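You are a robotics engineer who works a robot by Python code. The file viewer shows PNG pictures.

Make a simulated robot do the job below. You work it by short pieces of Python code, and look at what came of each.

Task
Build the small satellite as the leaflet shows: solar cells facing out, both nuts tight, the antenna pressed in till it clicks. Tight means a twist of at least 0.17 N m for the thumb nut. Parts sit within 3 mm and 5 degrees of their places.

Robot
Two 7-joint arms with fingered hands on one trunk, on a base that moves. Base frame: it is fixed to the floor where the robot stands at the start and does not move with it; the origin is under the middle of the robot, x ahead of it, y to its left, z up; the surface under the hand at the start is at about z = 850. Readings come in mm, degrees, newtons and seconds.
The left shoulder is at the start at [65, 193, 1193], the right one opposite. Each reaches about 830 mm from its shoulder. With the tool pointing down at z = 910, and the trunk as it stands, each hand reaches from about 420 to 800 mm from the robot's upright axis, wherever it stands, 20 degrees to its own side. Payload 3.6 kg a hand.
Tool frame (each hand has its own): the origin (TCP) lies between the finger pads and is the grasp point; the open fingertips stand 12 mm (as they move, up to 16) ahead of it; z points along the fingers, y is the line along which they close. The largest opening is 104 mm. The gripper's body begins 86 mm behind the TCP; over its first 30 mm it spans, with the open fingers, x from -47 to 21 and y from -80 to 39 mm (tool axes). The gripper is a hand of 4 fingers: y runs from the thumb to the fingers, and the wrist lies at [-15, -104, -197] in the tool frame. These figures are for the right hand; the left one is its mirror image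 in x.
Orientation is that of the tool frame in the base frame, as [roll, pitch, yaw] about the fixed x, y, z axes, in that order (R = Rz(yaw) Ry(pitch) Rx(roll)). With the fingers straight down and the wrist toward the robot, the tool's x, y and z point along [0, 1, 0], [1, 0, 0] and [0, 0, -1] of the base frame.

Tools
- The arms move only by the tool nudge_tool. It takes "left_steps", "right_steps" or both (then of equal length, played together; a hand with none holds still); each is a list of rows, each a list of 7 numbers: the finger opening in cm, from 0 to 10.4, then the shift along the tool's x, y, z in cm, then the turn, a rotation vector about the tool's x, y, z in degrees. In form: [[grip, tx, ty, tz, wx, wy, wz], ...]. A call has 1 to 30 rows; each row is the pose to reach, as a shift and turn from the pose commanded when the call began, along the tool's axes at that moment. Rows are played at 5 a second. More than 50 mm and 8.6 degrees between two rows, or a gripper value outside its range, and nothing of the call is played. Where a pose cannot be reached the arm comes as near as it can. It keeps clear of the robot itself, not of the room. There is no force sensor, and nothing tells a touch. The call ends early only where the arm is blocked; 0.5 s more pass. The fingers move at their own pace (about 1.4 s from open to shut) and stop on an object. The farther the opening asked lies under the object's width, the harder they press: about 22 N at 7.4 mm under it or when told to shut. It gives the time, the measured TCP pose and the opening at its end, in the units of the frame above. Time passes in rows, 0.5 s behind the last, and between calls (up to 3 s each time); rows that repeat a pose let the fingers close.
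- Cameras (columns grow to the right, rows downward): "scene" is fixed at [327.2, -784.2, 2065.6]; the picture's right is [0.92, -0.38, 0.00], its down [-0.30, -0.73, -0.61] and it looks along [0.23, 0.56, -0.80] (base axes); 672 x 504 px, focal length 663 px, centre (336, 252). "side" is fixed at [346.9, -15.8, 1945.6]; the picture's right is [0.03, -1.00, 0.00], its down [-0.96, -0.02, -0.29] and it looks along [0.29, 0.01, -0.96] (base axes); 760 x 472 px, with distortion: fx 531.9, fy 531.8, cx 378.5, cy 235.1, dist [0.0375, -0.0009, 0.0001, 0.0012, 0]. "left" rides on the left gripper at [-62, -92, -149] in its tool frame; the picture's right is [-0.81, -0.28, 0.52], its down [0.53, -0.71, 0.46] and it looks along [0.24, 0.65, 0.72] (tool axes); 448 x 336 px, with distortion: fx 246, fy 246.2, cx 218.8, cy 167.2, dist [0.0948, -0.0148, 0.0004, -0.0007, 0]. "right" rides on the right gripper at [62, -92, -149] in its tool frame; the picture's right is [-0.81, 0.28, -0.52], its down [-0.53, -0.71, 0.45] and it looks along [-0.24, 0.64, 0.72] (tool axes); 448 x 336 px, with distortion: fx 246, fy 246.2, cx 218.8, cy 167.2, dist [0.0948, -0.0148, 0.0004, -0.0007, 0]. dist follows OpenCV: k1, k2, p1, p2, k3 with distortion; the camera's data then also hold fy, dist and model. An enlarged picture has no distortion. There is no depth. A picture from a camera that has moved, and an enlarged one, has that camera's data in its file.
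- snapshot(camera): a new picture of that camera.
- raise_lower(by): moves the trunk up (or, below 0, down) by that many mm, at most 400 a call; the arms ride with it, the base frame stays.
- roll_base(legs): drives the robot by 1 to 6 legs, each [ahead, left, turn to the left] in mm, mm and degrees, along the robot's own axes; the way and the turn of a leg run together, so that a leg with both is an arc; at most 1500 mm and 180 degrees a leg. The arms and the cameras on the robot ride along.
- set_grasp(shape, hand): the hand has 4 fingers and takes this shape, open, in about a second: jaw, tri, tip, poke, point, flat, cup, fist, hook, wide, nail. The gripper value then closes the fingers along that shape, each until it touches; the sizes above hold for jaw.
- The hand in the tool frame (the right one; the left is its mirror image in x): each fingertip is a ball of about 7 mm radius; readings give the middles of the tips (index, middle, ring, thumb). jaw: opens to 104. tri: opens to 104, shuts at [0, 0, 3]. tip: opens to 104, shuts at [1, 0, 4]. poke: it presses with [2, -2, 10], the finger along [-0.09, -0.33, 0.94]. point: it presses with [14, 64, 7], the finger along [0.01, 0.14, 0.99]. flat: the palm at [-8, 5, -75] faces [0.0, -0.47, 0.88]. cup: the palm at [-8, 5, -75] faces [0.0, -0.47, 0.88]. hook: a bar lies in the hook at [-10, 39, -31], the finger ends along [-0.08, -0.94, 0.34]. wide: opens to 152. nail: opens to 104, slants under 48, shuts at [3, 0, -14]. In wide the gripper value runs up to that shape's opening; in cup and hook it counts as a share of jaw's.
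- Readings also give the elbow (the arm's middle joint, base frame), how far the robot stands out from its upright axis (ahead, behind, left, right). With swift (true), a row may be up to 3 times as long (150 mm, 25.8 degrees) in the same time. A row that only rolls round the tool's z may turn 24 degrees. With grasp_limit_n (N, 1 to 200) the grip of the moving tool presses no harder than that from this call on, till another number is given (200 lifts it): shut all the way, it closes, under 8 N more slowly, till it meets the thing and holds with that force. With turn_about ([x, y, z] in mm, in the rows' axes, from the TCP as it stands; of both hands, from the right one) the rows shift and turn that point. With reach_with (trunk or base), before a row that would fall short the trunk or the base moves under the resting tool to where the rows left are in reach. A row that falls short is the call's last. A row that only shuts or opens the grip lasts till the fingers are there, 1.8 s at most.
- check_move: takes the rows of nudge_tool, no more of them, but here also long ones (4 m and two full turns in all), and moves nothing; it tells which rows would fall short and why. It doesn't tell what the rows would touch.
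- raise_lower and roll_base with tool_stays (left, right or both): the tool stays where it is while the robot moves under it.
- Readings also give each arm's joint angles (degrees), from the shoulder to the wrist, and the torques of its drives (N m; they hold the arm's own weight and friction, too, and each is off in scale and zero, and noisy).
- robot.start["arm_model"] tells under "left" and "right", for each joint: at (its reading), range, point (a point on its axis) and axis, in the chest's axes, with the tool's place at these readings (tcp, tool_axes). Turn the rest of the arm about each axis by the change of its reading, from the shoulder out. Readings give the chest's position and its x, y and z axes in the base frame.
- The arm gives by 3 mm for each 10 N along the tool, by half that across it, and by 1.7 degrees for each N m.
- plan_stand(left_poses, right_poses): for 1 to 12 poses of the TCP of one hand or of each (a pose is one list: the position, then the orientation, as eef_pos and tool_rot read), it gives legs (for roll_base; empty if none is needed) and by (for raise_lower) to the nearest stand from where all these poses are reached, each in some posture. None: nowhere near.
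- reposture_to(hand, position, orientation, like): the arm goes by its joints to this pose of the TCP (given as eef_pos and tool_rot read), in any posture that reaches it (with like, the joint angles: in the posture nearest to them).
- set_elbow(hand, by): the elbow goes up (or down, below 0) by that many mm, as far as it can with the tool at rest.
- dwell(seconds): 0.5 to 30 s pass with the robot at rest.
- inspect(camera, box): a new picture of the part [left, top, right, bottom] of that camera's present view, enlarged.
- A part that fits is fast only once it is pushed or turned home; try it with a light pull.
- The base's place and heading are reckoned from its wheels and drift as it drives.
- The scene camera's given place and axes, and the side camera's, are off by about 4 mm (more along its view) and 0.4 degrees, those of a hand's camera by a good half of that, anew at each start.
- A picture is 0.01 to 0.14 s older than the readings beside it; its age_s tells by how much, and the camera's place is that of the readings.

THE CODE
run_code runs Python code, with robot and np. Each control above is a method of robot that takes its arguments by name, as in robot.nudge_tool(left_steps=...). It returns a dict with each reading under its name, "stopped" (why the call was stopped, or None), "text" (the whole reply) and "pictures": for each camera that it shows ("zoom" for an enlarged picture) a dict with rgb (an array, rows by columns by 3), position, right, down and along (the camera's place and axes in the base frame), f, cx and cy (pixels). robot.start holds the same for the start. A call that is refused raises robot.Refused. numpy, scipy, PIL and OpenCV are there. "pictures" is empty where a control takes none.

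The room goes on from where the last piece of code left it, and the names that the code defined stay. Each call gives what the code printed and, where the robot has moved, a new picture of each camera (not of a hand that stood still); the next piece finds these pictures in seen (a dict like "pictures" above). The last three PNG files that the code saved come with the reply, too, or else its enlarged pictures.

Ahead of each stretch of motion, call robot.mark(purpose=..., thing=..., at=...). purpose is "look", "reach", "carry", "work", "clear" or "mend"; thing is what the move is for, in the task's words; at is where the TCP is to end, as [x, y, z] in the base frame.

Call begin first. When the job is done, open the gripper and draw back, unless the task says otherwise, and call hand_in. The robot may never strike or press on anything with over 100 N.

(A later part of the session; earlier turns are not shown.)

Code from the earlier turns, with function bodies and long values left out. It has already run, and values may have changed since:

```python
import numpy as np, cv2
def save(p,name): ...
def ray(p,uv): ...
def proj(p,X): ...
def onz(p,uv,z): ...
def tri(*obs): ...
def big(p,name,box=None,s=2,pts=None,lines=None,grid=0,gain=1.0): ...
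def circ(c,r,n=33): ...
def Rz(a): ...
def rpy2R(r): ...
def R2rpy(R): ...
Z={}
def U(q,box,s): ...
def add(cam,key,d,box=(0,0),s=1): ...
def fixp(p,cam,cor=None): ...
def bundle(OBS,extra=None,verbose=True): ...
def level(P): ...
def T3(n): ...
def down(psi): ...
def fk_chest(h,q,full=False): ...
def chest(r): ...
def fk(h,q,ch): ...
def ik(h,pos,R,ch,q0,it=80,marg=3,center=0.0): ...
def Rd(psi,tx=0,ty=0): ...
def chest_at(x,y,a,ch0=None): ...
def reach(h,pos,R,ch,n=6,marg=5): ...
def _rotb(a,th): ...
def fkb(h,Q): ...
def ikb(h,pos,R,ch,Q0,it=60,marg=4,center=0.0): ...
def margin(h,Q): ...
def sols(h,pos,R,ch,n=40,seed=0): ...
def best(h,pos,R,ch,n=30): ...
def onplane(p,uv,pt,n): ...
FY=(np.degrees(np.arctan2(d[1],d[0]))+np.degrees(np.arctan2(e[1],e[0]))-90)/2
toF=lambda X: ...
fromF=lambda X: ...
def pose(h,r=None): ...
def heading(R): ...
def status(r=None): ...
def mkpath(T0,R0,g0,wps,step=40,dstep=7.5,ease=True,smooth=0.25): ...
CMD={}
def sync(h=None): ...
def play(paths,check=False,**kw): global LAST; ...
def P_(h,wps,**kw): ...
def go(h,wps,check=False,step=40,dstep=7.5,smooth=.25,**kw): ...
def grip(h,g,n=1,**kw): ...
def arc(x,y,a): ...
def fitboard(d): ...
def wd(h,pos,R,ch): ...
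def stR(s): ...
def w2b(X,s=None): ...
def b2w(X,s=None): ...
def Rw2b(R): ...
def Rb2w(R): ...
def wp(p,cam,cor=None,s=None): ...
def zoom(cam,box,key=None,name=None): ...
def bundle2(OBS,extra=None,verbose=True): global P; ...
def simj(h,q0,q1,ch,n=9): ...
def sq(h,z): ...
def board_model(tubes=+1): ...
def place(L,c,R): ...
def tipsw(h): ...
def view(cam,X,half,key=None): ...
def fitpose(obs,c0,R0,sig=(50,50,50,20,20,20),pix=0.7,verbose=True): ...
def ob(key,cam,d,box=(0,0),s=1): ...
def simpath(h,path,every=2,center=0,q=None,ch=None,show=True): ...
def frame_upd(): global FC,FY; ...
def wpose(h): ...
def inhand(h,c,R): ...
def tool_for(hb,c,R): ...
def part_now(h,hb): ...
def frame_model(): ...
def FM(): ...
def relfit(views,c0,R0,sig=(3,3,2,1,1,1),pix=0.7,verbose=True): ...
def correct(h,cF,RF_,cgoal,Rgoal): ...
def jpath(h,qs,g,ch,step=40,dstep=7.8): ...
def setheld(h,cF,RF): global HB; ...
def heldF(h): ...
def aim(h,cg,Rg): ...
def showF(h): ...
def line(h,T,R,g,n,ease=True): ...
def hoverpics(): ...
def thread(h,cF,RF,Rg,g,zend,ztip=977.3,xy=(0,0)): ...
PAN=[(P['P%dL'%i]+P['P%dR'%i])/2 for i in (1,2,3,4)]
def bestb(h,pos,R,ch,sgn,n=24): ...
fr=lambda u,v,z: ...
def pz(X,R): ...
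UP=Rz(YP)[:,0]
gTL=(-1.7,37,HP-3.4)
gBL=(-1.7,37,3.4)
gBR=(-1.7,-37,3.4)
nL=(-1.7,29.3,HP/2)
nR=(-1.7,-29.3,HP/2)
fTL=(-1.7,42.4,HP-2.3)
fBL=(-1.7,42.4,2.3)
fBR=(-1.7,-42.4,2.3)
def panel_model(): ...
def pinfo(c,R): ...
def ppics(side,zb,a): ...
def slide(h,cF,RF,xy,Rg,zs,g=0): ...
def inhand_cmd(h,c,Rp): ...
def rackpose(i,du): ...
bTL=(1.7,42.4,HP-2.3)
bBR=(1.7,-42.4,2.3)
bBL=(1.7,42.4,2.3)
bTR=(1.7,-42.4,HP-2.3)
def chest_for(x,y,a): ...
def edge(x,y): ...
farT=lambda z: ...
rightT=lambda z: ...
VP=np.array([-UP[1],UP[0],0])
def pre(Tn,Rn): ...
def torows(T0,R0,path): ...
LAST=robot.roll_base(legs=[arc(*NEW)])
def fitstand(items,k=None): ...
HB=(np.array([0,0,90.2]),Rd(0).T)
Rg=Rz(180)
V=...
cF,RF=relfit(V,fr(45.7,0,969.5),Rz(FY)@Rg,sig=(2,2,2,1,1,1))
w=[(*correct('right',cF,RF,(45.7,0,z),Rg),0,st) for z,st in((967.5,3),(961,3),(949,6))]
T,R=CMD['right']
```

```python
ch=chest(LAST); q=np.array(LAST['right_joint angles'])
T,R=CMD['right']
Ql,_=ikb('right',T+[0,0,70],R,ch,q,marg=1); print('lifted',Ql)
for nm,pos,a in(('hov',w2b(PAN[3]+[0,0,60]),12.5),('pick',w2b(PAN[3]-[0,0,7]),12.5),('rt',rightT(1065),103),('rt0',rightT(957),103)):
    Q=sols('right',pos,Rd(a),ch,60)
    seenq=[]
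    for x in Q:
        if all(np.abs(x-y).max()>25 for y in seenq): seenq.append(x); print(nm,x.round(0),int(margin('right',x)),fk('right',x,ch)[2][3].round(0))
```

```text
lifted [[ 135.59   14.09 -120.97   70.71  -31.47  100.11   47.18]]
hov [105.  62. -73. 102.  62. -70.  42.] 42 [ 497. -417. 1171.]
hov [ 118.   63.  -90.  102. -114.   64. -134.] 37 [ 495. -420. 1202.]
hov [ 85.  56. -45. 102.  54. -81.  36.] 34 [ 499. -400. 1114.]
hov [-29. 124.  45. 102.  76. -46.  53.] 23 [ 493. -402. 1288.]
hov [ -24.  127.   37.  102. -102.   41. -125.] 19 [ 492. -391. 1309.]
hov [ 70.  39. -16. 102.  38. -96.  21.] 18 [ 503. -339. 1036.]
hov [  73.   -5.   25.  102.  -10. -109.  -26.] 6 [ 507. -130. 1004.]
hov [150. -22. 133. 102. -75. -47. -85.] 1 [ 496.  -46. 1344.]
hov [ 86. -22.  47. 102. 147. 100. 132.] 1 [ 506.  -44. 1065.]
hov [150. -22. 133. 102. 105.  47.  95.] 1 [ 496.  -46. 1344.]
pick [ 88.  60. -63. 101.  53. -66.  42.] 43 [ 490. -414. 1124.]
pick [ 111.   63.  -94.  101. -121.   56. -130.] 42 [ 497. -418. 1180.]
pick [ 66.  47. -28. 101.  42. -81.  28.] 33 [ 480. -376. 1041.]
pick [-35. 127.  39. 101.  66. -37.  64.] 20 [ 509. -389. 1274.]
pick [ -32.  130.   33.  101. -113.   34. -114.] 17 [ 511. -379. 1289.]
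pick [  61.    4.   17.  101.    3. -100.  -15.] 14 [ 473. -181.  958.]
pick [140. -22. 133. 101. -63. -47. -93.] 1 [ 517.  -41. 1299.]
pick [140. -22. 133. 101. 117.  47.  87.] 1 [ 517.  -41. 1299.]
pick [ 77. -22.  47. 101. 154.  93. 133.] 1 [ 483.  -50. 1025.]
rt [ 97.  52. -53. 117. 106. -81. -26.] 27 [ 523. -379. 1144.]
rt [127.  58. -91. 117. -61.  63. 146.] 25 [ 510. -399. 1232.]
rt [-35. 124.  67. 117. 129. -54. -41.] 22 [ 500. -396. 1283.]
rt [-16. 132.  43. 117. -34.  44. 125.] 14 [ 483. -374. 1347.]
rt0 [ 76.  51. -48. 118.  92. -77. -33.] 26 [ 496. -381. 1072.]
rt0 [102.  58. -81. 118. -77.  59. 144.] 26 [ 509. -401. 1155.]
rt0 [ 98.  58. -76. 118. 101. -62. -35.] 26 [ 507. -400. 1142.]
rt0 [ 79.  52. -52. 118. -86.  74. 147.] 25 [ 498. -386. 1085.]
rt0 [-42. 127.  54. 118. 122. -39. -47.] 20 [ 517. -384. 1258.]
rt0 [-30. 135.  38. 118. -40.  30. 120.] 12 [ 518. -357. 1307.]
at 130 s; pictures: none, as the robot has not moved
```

```python
Qh,_=ikb('right',w2b(PAN[3]+[0,0,70]),Rd(12.5),ch,[125,60,-100,102,66,-64,46],marg=1); print(Qh)
simj('right',Ql[0],Qh[0],ch,11)
hov=w2b(PAN[3]+[0,0,22]); Rp=Rw2b(Rd(12.5))
wps=[(T+[0,0,30],R,1.2,22),(T+[0,0,65],R,1.2,30),(np.array([680,-75,1035.]),Rd(-80),1.3),(hov+[-5,3,35],Rd(5),1.45),(hov,Rp,1.45,20)]
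pth=P_('right',wps,dstep=8)
simpath('right',pth,every=3)
```

```text
[[125.61  62.79 -98.32 101.41  68.7  -62.06  46.34]]
0.00 tcp [ 615.   18. 1027.] z [-0.06  0.01 -1.  ] elbow [ 569. -182. 1286.] wrist [ 726.   51. 1218.]
0.10 tcp [ 614.   76. 1032.] z [-0.06  0.32 -0.94] elbow [ 571. -207. 1280.] wrist [ 731.   26. 1216.]
0.20 tcp [ 633.  125. 1059.] z [ 0.02  0.56 -0.83] elbow [ 571. -233. 1274.] wrist [ 733.   -1. 1214.]
0.30 tcp [ 673.  153. 1096.] z [ 0.16  0.69 -0.7 ] elbow [ 569. -258. 1267.] wrist [ 735.  -27. 1213.]
0.40 tcp [ 727.  154. 1129.] z [ 0.34  0.72 -0.61] elbow [ 565. -284. 1260.] wrist [ 734.  -53. 1213.]
0.50 tcp [ 785.  128. 1150.] z [ 0.49  0.64 -0.59] elbow [ 559. -308. 1253.] wrist [ 732.  -80. 1213.]
0.60 tcp [ 835.   79. 1150.] z [ 0.58  0.51 -0.64] elbow [ 550. -333. 1246.] wrist [ 728. -106. 1213.]
0.70 tcp [ 866.   17. 1130.] z [ 0.58  0.35 -0.74] elbow [ 539. -356. 1239.] wrist [ 722. -133. 1214.]
0.80 tcp [ 870.  -51. 1096.] z [ 0.47  0.2  -0.86] elbow [ 526. -378. 1232.] wrist [ 714. -159. 1216.]
0.90 tcp [ 845. -115. 1057.] z [ 0.27  0.08 -0.96] elbow [ 512. -399. 1226.] wrist [ 705. -184. 1218.]
1.00 tcp [ 793. -172. 1023.] z [ 0.  0. -1.] elbow [ 495. -419. 1220.] wrist [ 694. -209. 1220.]
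0 [615.  18. 969.] h-168 q [ 130.   13. -123.   70.  -35.   95.   45.] err 0.0 elbow [ 576. -176. 1256.]
3 [ 621.    9. 1023.] h-160 q [ 135.   13. -121.   70.  -35.  103.   40.] err 0.0 elbow [ 569. -176. 1284.]
6 [ 639.  -16. 1027.] h-136 q [ 136.   12. -121.   72.  -47.  109.   20.] err 0.0 elbow [ 566. -172. 1290.]
9 [ 656.  -41. 1030.] h-112 q [ 139.   15. -121.   81.  -61.  110.    1.] err 0.0 elbow [ 563. -187. 1304.]
12 [ 674.  -66. 1034.] h-88 q [ 143.   20. -121.   92.  -75.  106.  -17.] err 0.0 elbow [ 557. -219. 1318.]
15 [ 700.  -92. 1030.] h-64 q [ 145.   28. -123.  102.  -90.   98.  -37.] err 0.0 elbow [ 549. -262. 1322.]
18 [ 730. -119. 1023.] h-40 q [ 147.   38. -126.  109. -104.   86.  -59.] err 0.0 elbow [ 536. -315. 1316.]
21 [ 761. -145. 1016.] h-16 q [ 148.   49. -129.  110. -113.   70.  -85.] err 0.0 elbow [ 515. -368. 1299.]
24 [ 788. -168. 1001.] h6 q [ 146.   56. -130.  104. -111.   51. -116.] err 0.0 elbow [ 498. -401. 1276.]
26 [ 793. -172.  975.] h13 q [ 143.   57. -131.  101. -111.   44. -123.] err 0.0 elbow [ 500. -403. 1264.]
at 130 s; pictures: none, as the robot has not moved
```

```python
view('scene',PAN[3]-[0,0,30],90,'b')
big(wp(Z['b'],'scene'),'z2.png',s=1.5,lines=[np.array([PAN[3]+VP*42.4,PAN[3]-VP*42.4]),np.array([PAN[3]+5.2*UP+VP*42.4,PAN[3]+5.2*UP-VP*42.4])],grid=50,gain=1.3)
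```

```text
at 130 s; pictures: z2.png
```

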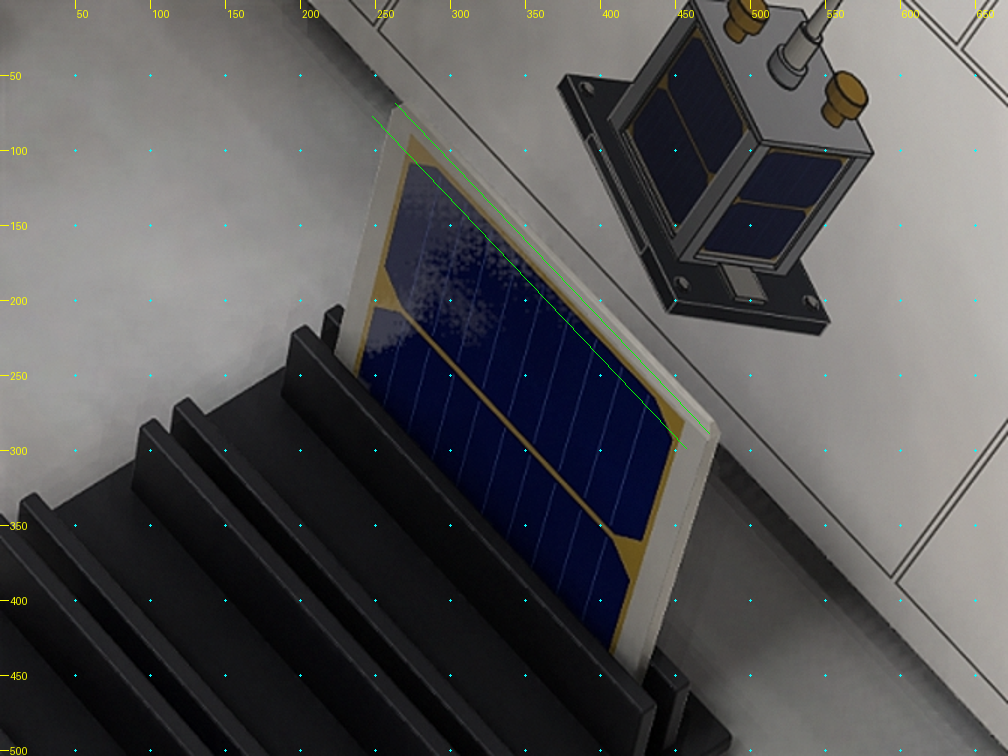

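```python
PAN[3]=PAN[3]+5.6*UP
tp=PAN[3]-1.0*UP
T,R=CMD['right']
hov=w2b(tp+[0,0,22]); Rp=Rw2b(Rd(12.5))
robot.mark(purpose="clear", thing="solar panel", at=list(map(float,T+[0,0,60])))
grip('right',1.2)
robot.mark(purpose="reach", thing="solar panel", at=list(map(float,w2b(tp-[0,0,7]))))
wps=[(T+[0,0,30],R,1.2,22),(T+[0,0,58],R,1.2,30),(np.array([700,-75,1025.]),Rd(-80),1.3),(hov+[-5,3,30],Rd(5),1.45),(hov,Rp,1.45,20)]
pth=P_('right',wps,dstep=8.2)
r=play({'right':pth},check=True)
if 'every row is in reach' in r['text']:
    play({'right':pth}); status()
    view('scene',tp,90,'b'); view('right',tp,70,'c')
    L=[np.array([PAN[3]+VP*42.4,PAN[3]-VP*42.4])]
    tw=tipsw('right'); print(tw, (tw-PAN[3])@UP, (tw-PAN[3])@VP)
    big(wp(Z['b'],'scene'),'z1.png',s=1.3,lines=L,pts=tw,gain=1.3)
    big(wp(Z['c'],'right'),'z2.png',s=2.2,lines=L,pts=tw,gain=1.3)
```

```text
26 rows: every row is in reach
right fingertips at the last pose, as now bent (base frame): [[807.0, -161.0, 971.0], [810.0, -178.0, 971.0], [797.0, -198.0, 1035.0], [784.0, -176.0, 972.0]]
t 136.6 stopped None base [157.5, -31.6, 14.1] chest [204.8, -19.4, 1207.4]
left [ 691.5  420.5 1038.7] head 7.2 zaxis [ -0.1   -0.01 -57.3 ] w 46.3 q [106.6, 56.6, -69.6, 85.1, 70.9, -67.6, 21.5]
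right [ 797.  -172.9  976.4] head 12.6 zaxis [  0.17   0.14 -57.3 ] w 15.3 q [135.9, 59.2, -122.0, 100.0, -112.2, 47.6, -126.4]
[[ 810.02 -166.41  972.85]
 [ 814.   -182.94  972.52]
 [ 796.73 -202.6  1033.3 ]
 [ 783.99 -180.19  973.53]] [ 11.88  12.19  -8.94 -16.52] [  5.7  -11.3  -26.75  -2.12]
at 137 s; pictures: scene, right, side, z1.png, z2.png
```

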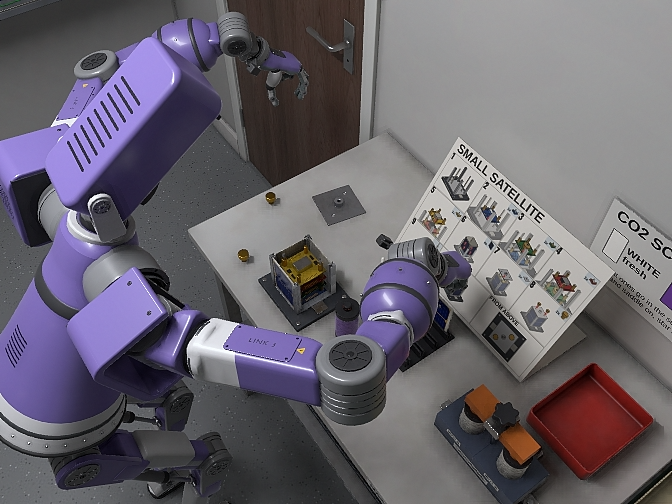

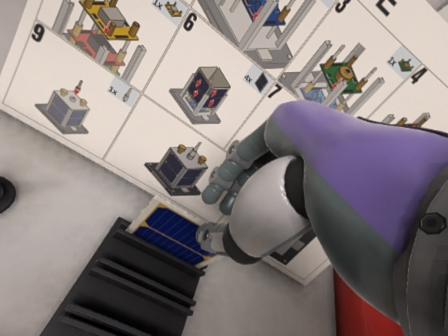

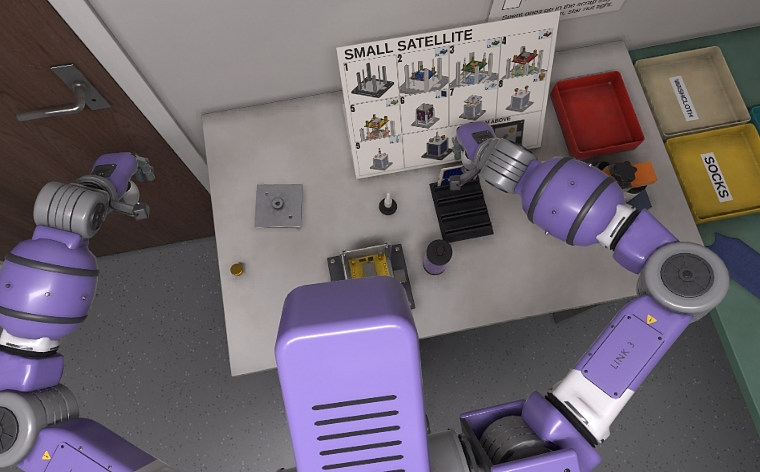

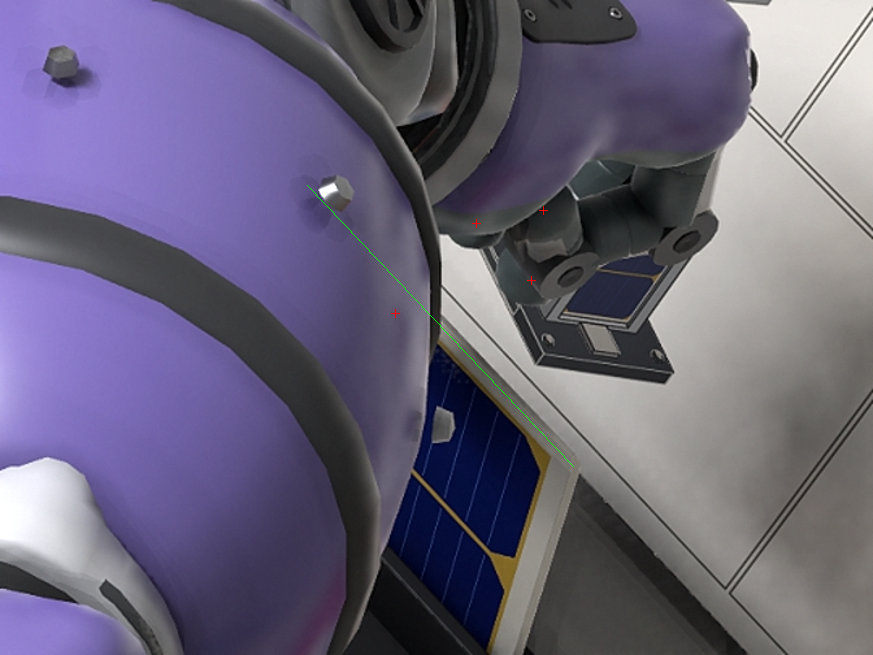

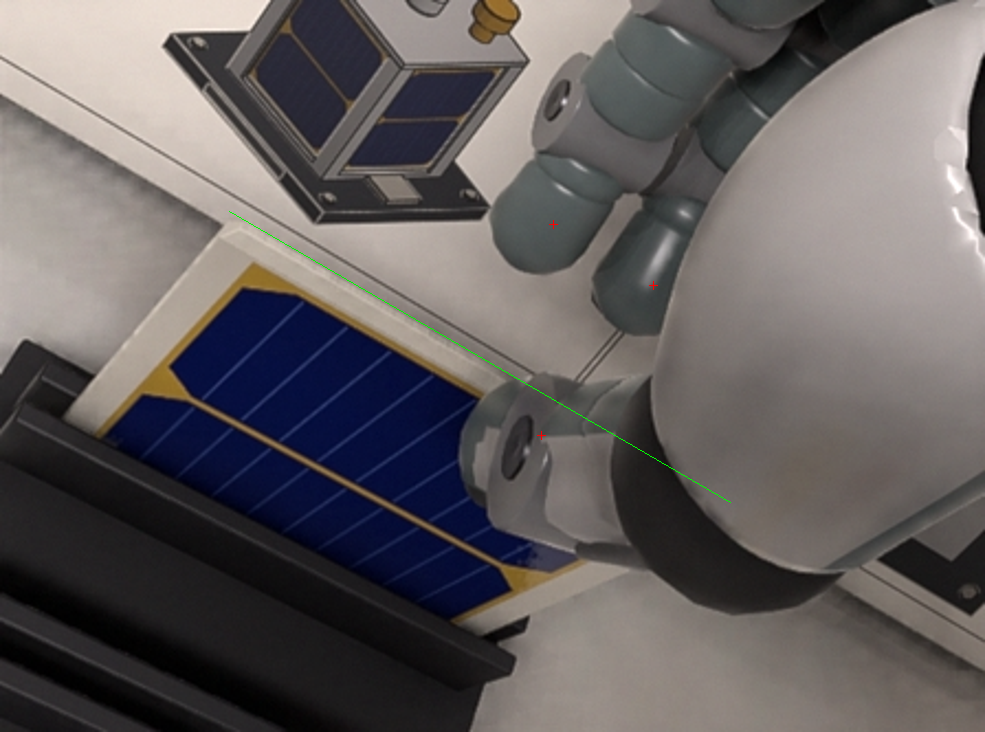

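```python
T,R=CMD['right']
go('right',[(T-[0,0,29.5],R,1.45,13)])
grip('right',0,grasp_limit_n=12)
status(); print(LAST['right_fingertips'])
zoom('right',[90,150,270,320],'c'); big(wp(Z['c'],'right'),'z1.png',s=2.0,gain=1.3,grid=50)
T,R=CMD['right']
Tf=w2b(fr(0,-45.7,1075)); Rf=Rw2b(Rd(FY+90))
wps=[(T+[0,0,45],R,0,16),(T+[-25,3,95],Rd(5),0,30),(np.array([725,-145,1075.]),Rd(-45),0),(np.array([670,-110,1080.]),Rd(-115),0),(np.array([622,-72,1080.]),Rd(-185),0),(Tf,Rf,0)]
pth=P_('right',wps,dstep=8.3)
simpath('right',pth,every=4); r=play({'right':pth},check=True)
```

```text
t 139.2 stopped None base [157.5, -31.6, 14.1] chest [204.9, -19.4, 1207.4]
left [ 691.6  420.5 1038.6] head 7.2 zaxis [ -0.1   -0.01 -57.3 ] w 46.3 q [106.6, 56.6, -69.6, 85.1, 70.9, -67.6, 21.5]
right [ 797.5 -171.6  945.9] head 12.5 zaxis [  0.17   0.14 -57.3 ] w 1.8 q [131.9, 58.7, -122.3, 99.3, -116.4, 44.8, -123.3]
[[8.1, 6.2, 2.8], [-8.0, 5.8, 2.6], [-25.1, -7.0, -60.9], [0.1, -7.6, 2.3]]
0 [ 797. -171.  954.] h13 q [ 133.   59. -122.  100. -115.   46. -124.] err 0.0 elbow [ 505. -404. 1239.]
4 [ 776. -168. 1031.] h6 q [ 143.   60. -120.  107. -111.   60. -119.] err 0.0 elbow [ 490. -414. 1267.]
8 [ 743. -154. 1062.] h-26 q [ 147.   51. -118.  111. -110.   85.  -81.] err 0.0 elbow [ 510. -376. 1298.]
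12 [ 715. -138. 1076.] h-58 q [ 146.   40. -116.  105.  -97.  103.  -50.] err 0.0 elbow [ 534. -320. 1317.]
16 [ 689. -122. 1078.] h-91 q [ 143.   31. -115.   94.  -80.  114.  -21.] err 0.0 elbow [ 549. -274. 1318.]
20 [ 664. -105. 1080.] h-123 q [ 145.   25. -122.   83.  -58.  114.    5.] err 0.0 elbow [ 551. -247. 1329.]
24 [ 642.  -88. 1080.] h-156 q [ 144.   27. -123.   79.  -41.  109.   33.] err 0.0 elbow [ 551. -253. 1325.]
28 [ 620.  -70. 1080.] h171 q [ 147.   33. -126.   85.  -29.   95.   61.] err 0.0 elbow [ 541. -287. 1330.]
32 [ 602.  -54. 1078.] h139 q [ 154.   41. -131.   98.  -24.   73.   87.] err 0.0 elbow [ 516. -332. 1340.]
36 [ 585.  -37. 1075.] h106 q [ 166.   45. -141.  115.  -27.   46.  116.] err 0.0 elbow [ 480. -363. 1365.]
37 [ 583.  -35. 1075.] h103 q [ 168.   45. -143.  117.  -27.   43.  120.] err 0.0 elbow [ 475. -364. 1371.]
38 rows: every row is in reach
right fingertips at the last pose, as now bent (base frame): [[573.0, -32.0, 1072.0], [588.0, -29.0, 1073.0], [608.0, -38.0, 1136.0], [583.0, -43.0, 1073.0]]
at 139 s; pictures: scene, right, side, z1.png
```

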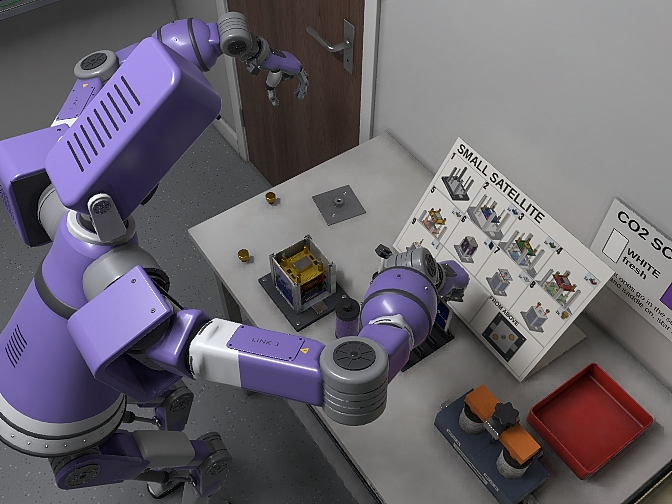

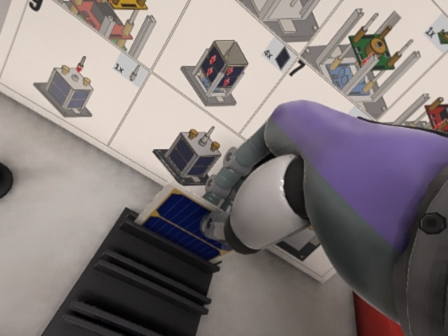

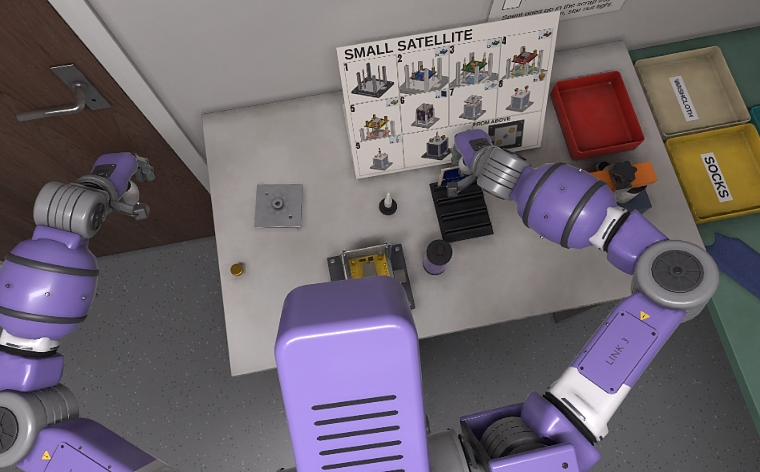

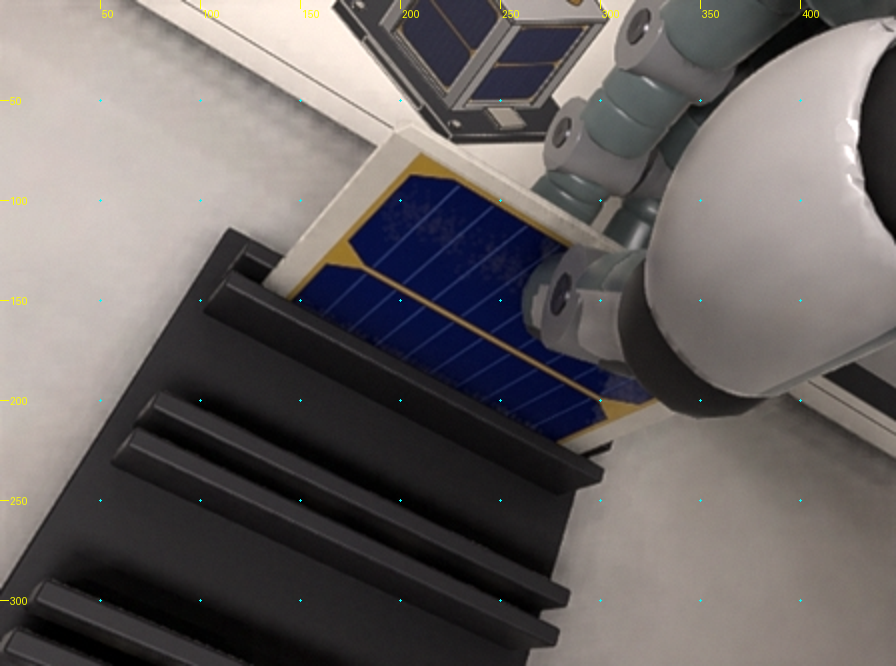

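```python
pth=P_('right',wps,dstep=11.3); print(len(pth))
robot.mark(purpose="carry", thing="solar panel", at=list(map(float,w2b(fr(0,-45.7,957)))))
play({'right':pth},swift=True); status(); print(LAST['right_fingertips'])
zoom('right',[105,160,255,285],'f'); big(wp(Z['f'],'right'),'z1.png',s=2.8,gain=1.1,grid=50)
view('side',fr(0,-45,990),80,'a'); big(wp(Z['a'],'side'),'z3.png',s=1.6,gain=1.2,grid=50)
view('scene',fr(0,-45,990),90,'b'); big(wp(Z['b'],'scene'),'z2.png',s=1.6,gain=1.3,grid=50)
```

```text
29
t 145.7 stopped None base [157.5, -31.6, 14.1] chest [205.0, -19.5, 1204.7]
left [ 691.6  420.5 1038.5] head 7.2 zaxis [ -0.1   -0.01 -57.3 ] w 46.3 q [106.9, 56.6, -69.5, 85.2, 70.9, -67.9, 21.4]
right [ 582.3  -36.1 1076.4] head 102.4 zaxis [  0.1    0.02 -57.3 ] w 1.4 q [150.8, 55.2, -118.1, 117.0, -48.3, 53.0, 137.9]
[[7.8, 7.5, 4.9], [-8.0, 5.8, 2.6], [-26.0, -3.5, -65.3], [0.1, -7.6, 2.3]]
at 146 s; pictures: scene, right, side, z1.png, z3.png, z2.png
```

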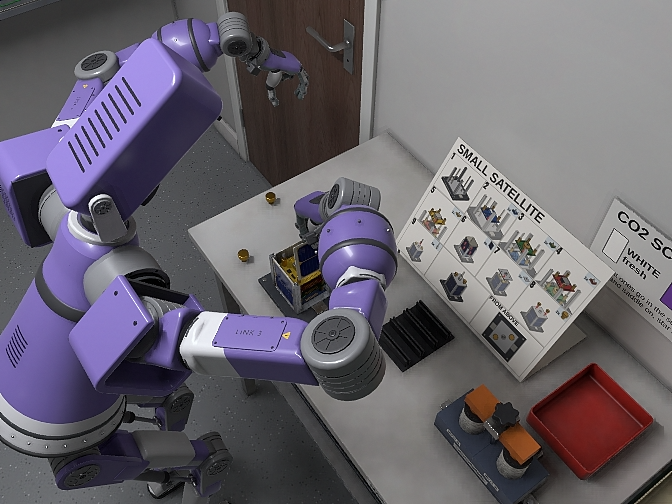

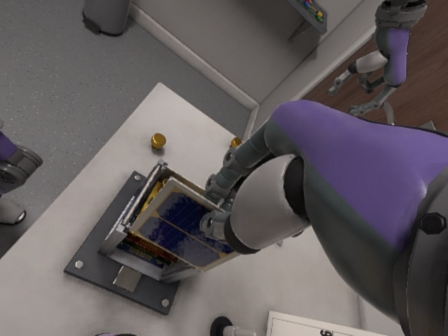

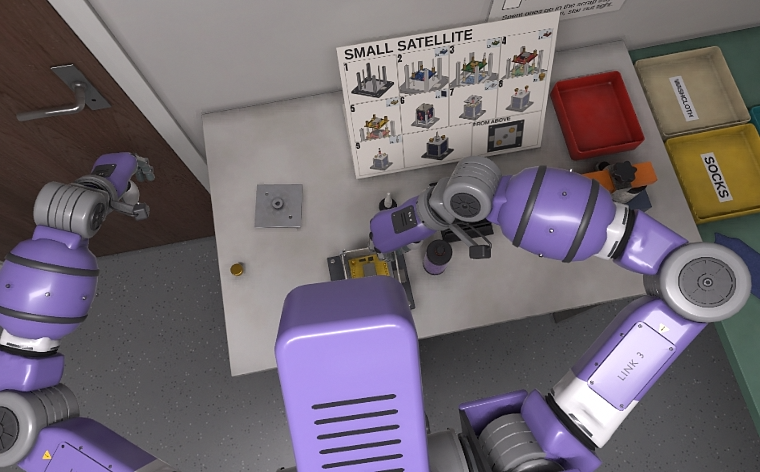

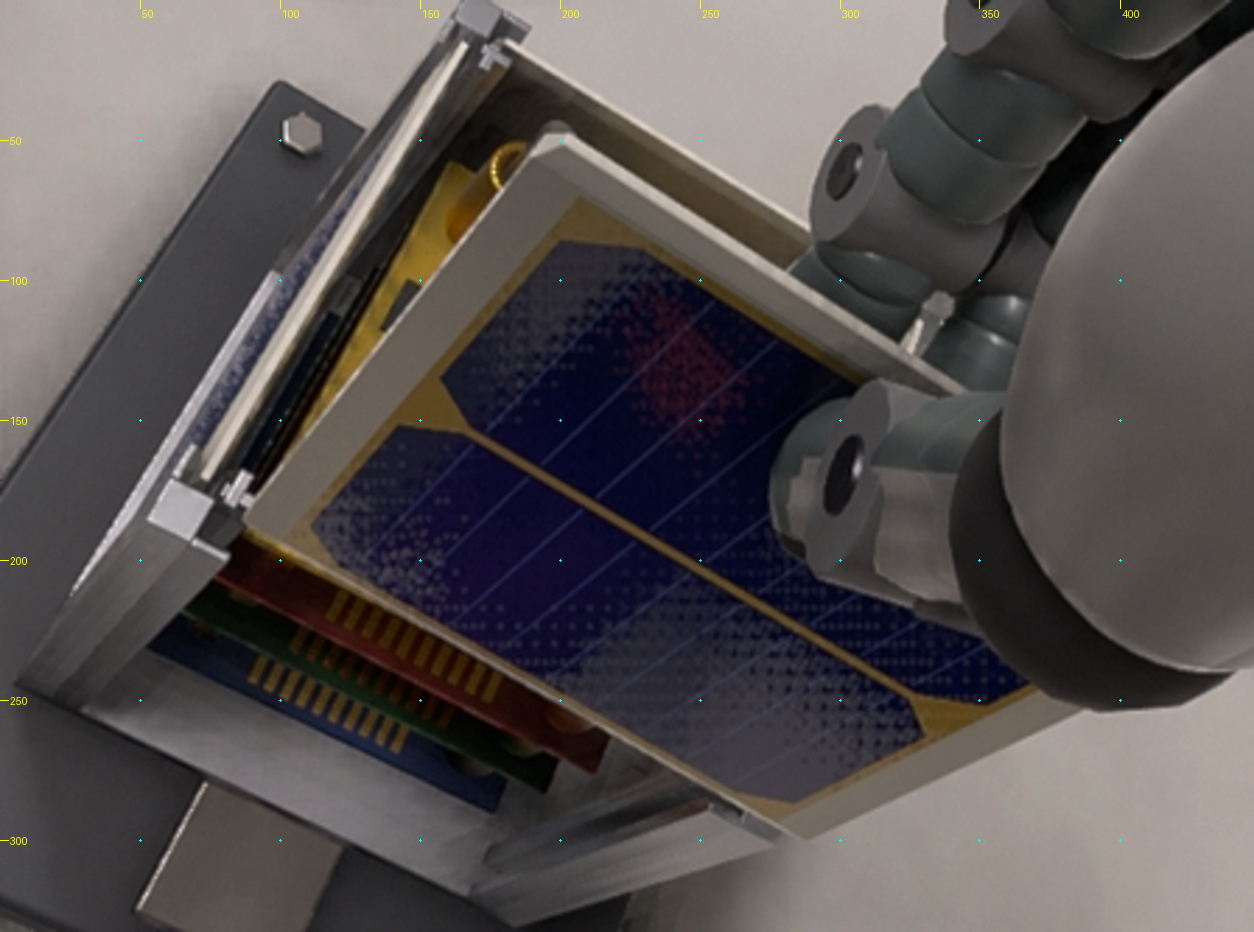

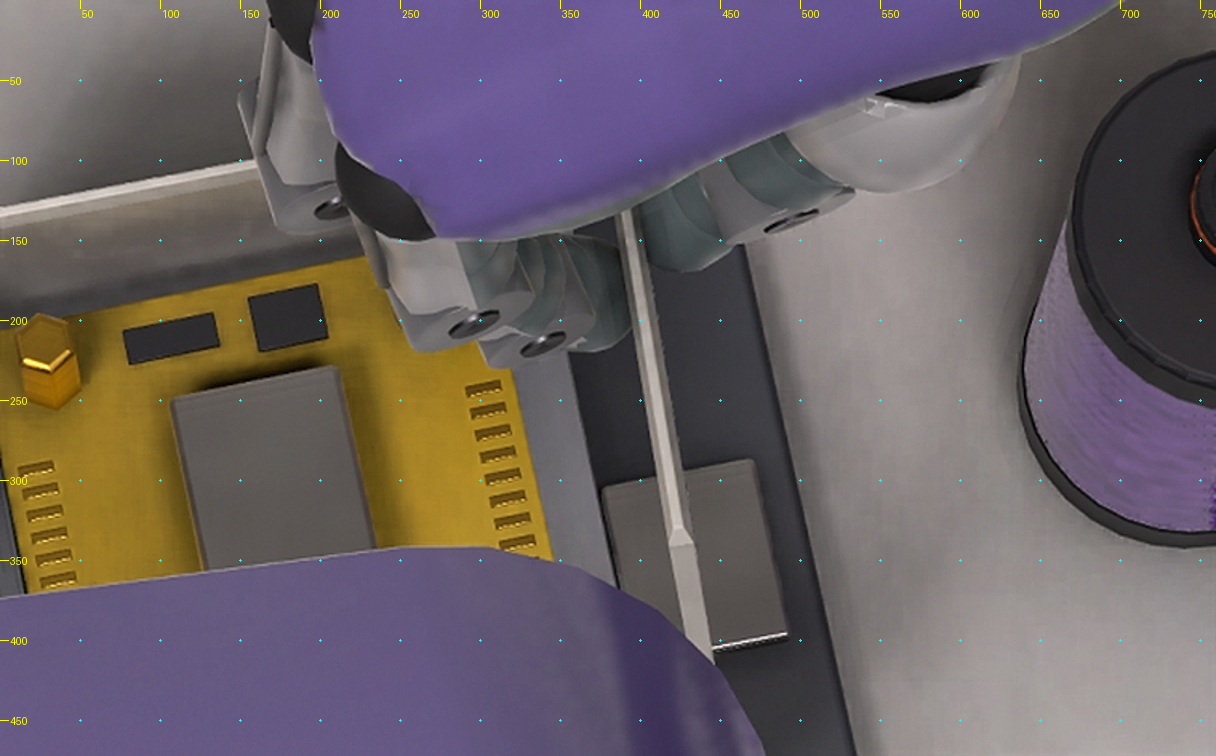

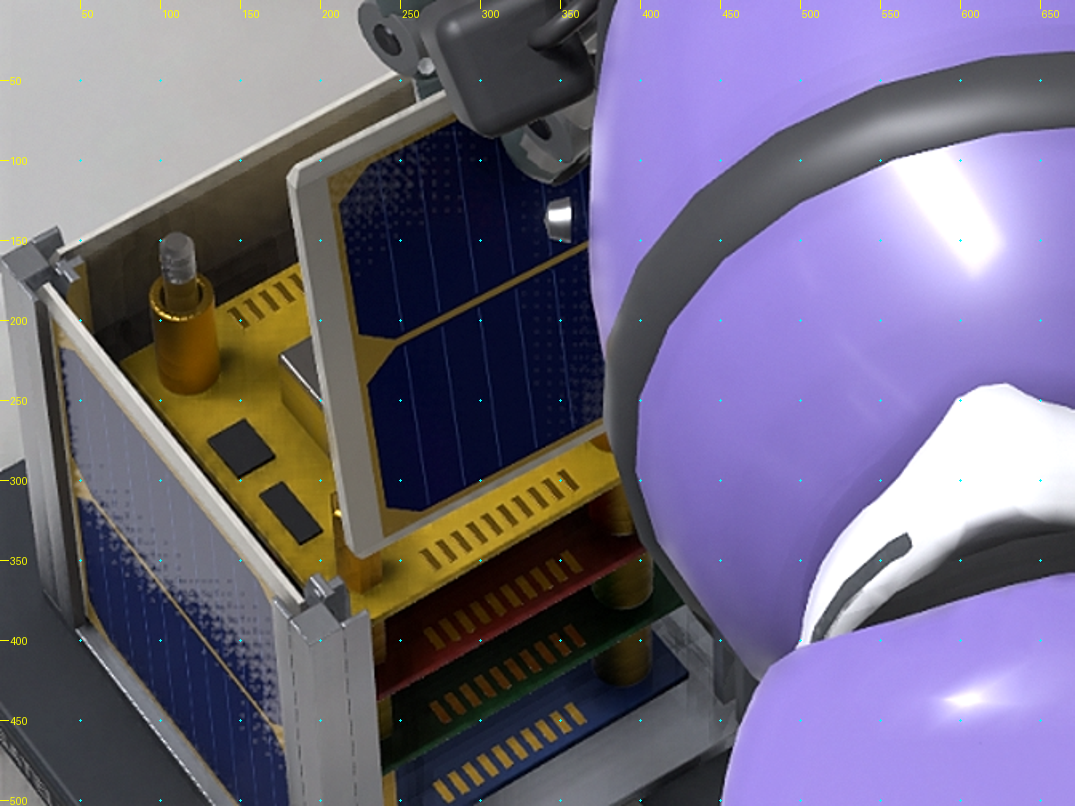

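```python
zoom('right',[30,130,290,336],'d'); big(wp(Z['d'],'right'),'z1.png',s=2.6,gain=1.3,grid=50,lines=FM())
c0,R0=part_now('right',HB)
V=[('f','right',(0,0),2.8,[('pNR',(180,507)),('pNL',(480,17)),('bNL',(302,134))],[(gTL,(580,197)),(gBL,(283,541)),(nL,(471,435)),(nR,(916,697)),(fBL,(243,526)),(fBR,(804,839)),(gBR,(782,822))]),
   ('b','scene',(0,0),1.6,[('pNR',(315,624)),('pNL',(25,264)),('rB',(176,243))],[(gTL,(329,178)),(gBL,(385,538)),(nL,(397,343)),(fTL,(297,187)),(fBL,(356,551))]),
   ('a','side',(0,0),1.6,[],[(bTL,(670,544)),(fTL,(692,542))])]
cF,RF=relfit(V,c0,R0,sig=(6,6,2,6,6,6)); pinfo(cF,RF)
```

```text
f right [1.4 0.8 0.5 0.8 0.3 0.9 1.6 1.1 2.2 1. ]
  b scene [0.7 1.6 0.3 0.8 1.2 1.4 1.2 2.6]
  a side [1.5 2.7]
part in frame [  1.49 -52.68 986.27] rpy [-1.13  4.64 87.6 ] | shift vs prediction [ 1.71 -6.24  0.32 -4.7  -0.9  -2.11] sd [0.21 0.35 0.55 0.16 0.12 0.26]
bottom ends [-40.47 -50.98 985.45] [ 43.45 -54.37 987.09] top [  -0.09  -44.74 1083.13]
at 146 s; pictures: z1.png
```

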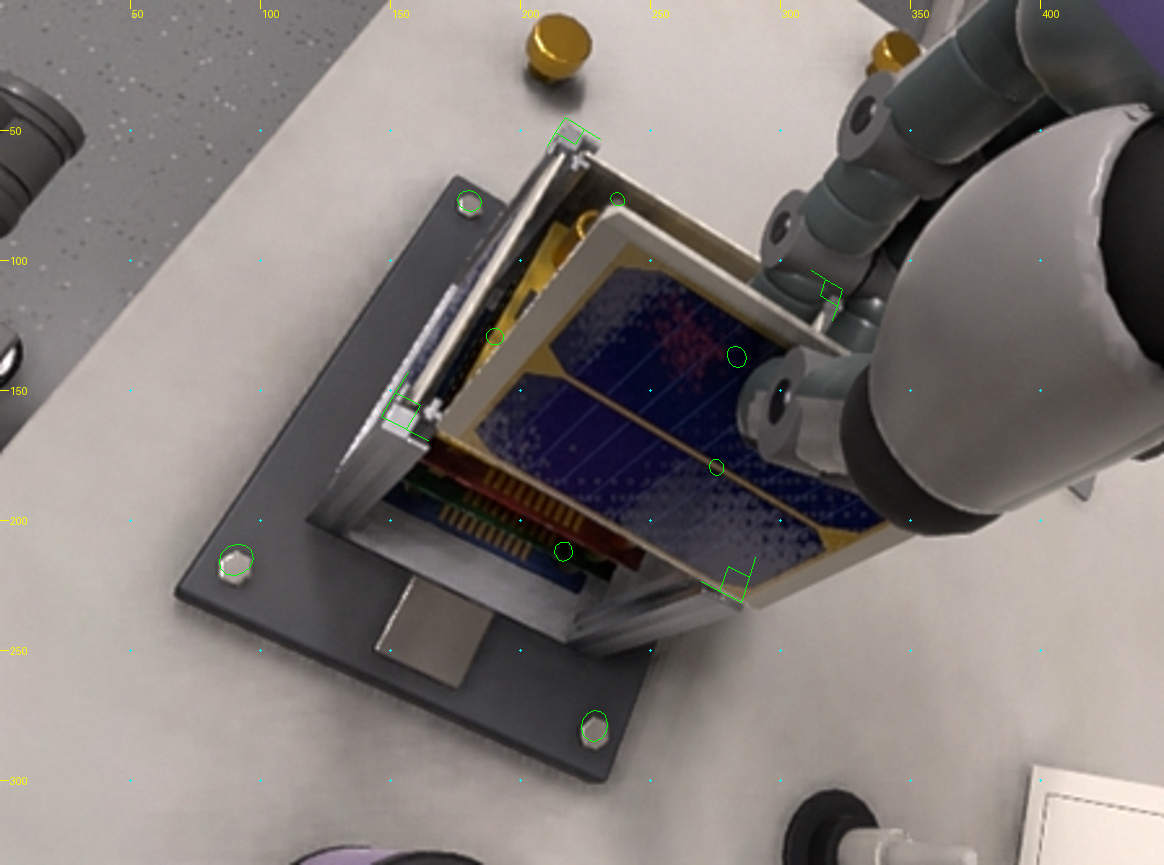

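```python
V.append(('d','right',(0,0),2.6,[('bNR',(235,566)),('bFR',(595,731)),('bNL',(469,204)),('pNL',(570,137)),('pNR',(400,419))],[]))
cF,RF=relfit(V,c0,R0,sig=(6,6,2,6,6,6)); pinfo(cF,RF)
Rg=Rz(90)
T1,R1=correct('right',cF,RF,(0,-45.7,976),Rg); T2,R2=correct('right',cF,RF,(0,-45.7,969.5),Rg)
go('right',[(T1,R1,0,6),(T2,R2,0,6)],dstep=3); status()
zoom('right',[105,160,255,285],'f'); big(wp(Z['f'],'right'),'z1.png',s=2.8,gain=1.1,grid=50)
view('scene',fr(0,-45,985),80,'b'); big(wp(Z['b'],'scene'),'z2.png',s=1.6,gain=1.3,grid=50)
zoom('right',[30,130,290,336],'d'); big(wp(Z['d'],'right'),'z3.png',s=2.6,gain=1.3,grid=50)
view('side',fr(0,-45,990),80,'a');
```

```text
f right [0.9 1.3 0.3 0.8 0.1 0.9 1.8 1.4 2.  1.3]
  b scene [0.7 1.6 0.2 0.9 1.2 1.5 1.1 2.6]
  a side [1.4 2.8]
  d right [0.5 0.7 0.8 0.4 0.7]
part in frame [  1.53 -52.87 986.42] rpy [-1.18  4.68 87.5 ] | shift vs prediction [ 1.75 -6.43  0.47 -4.74 -0.94 -2.21] sd [0.2  0.3  0.53 0.15 0.12 0.24]
bottom ends [-40.42 -51.1  985.56] [ 43.49 -54.63 987.28] top [  -0.11  -44.86 1083.27]
t 146.7 stopped None base [157.5, -31.6, 14.1] chest [205.1, -19.4, 1204.6]
left [ 691.6  420.5 1038.6] head 7.2 zaxis [ -0.1   -0.01 -57.3 ] w 46.3 q [106.9, 56.6, -69.5, 85.2, 70.9, -67.9, 21.5]
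right [ 582.2  -35.7 1058.8] head 104.8 zaxis [ -1.95   4.24 -57.11] w 1.4 q [145.2, 57.5, -116.7, 115.8, -45.1, 51.8, 130.1]
at 147 s; pictures: scene, right, side, z1.png, z2.png, z3.png
```

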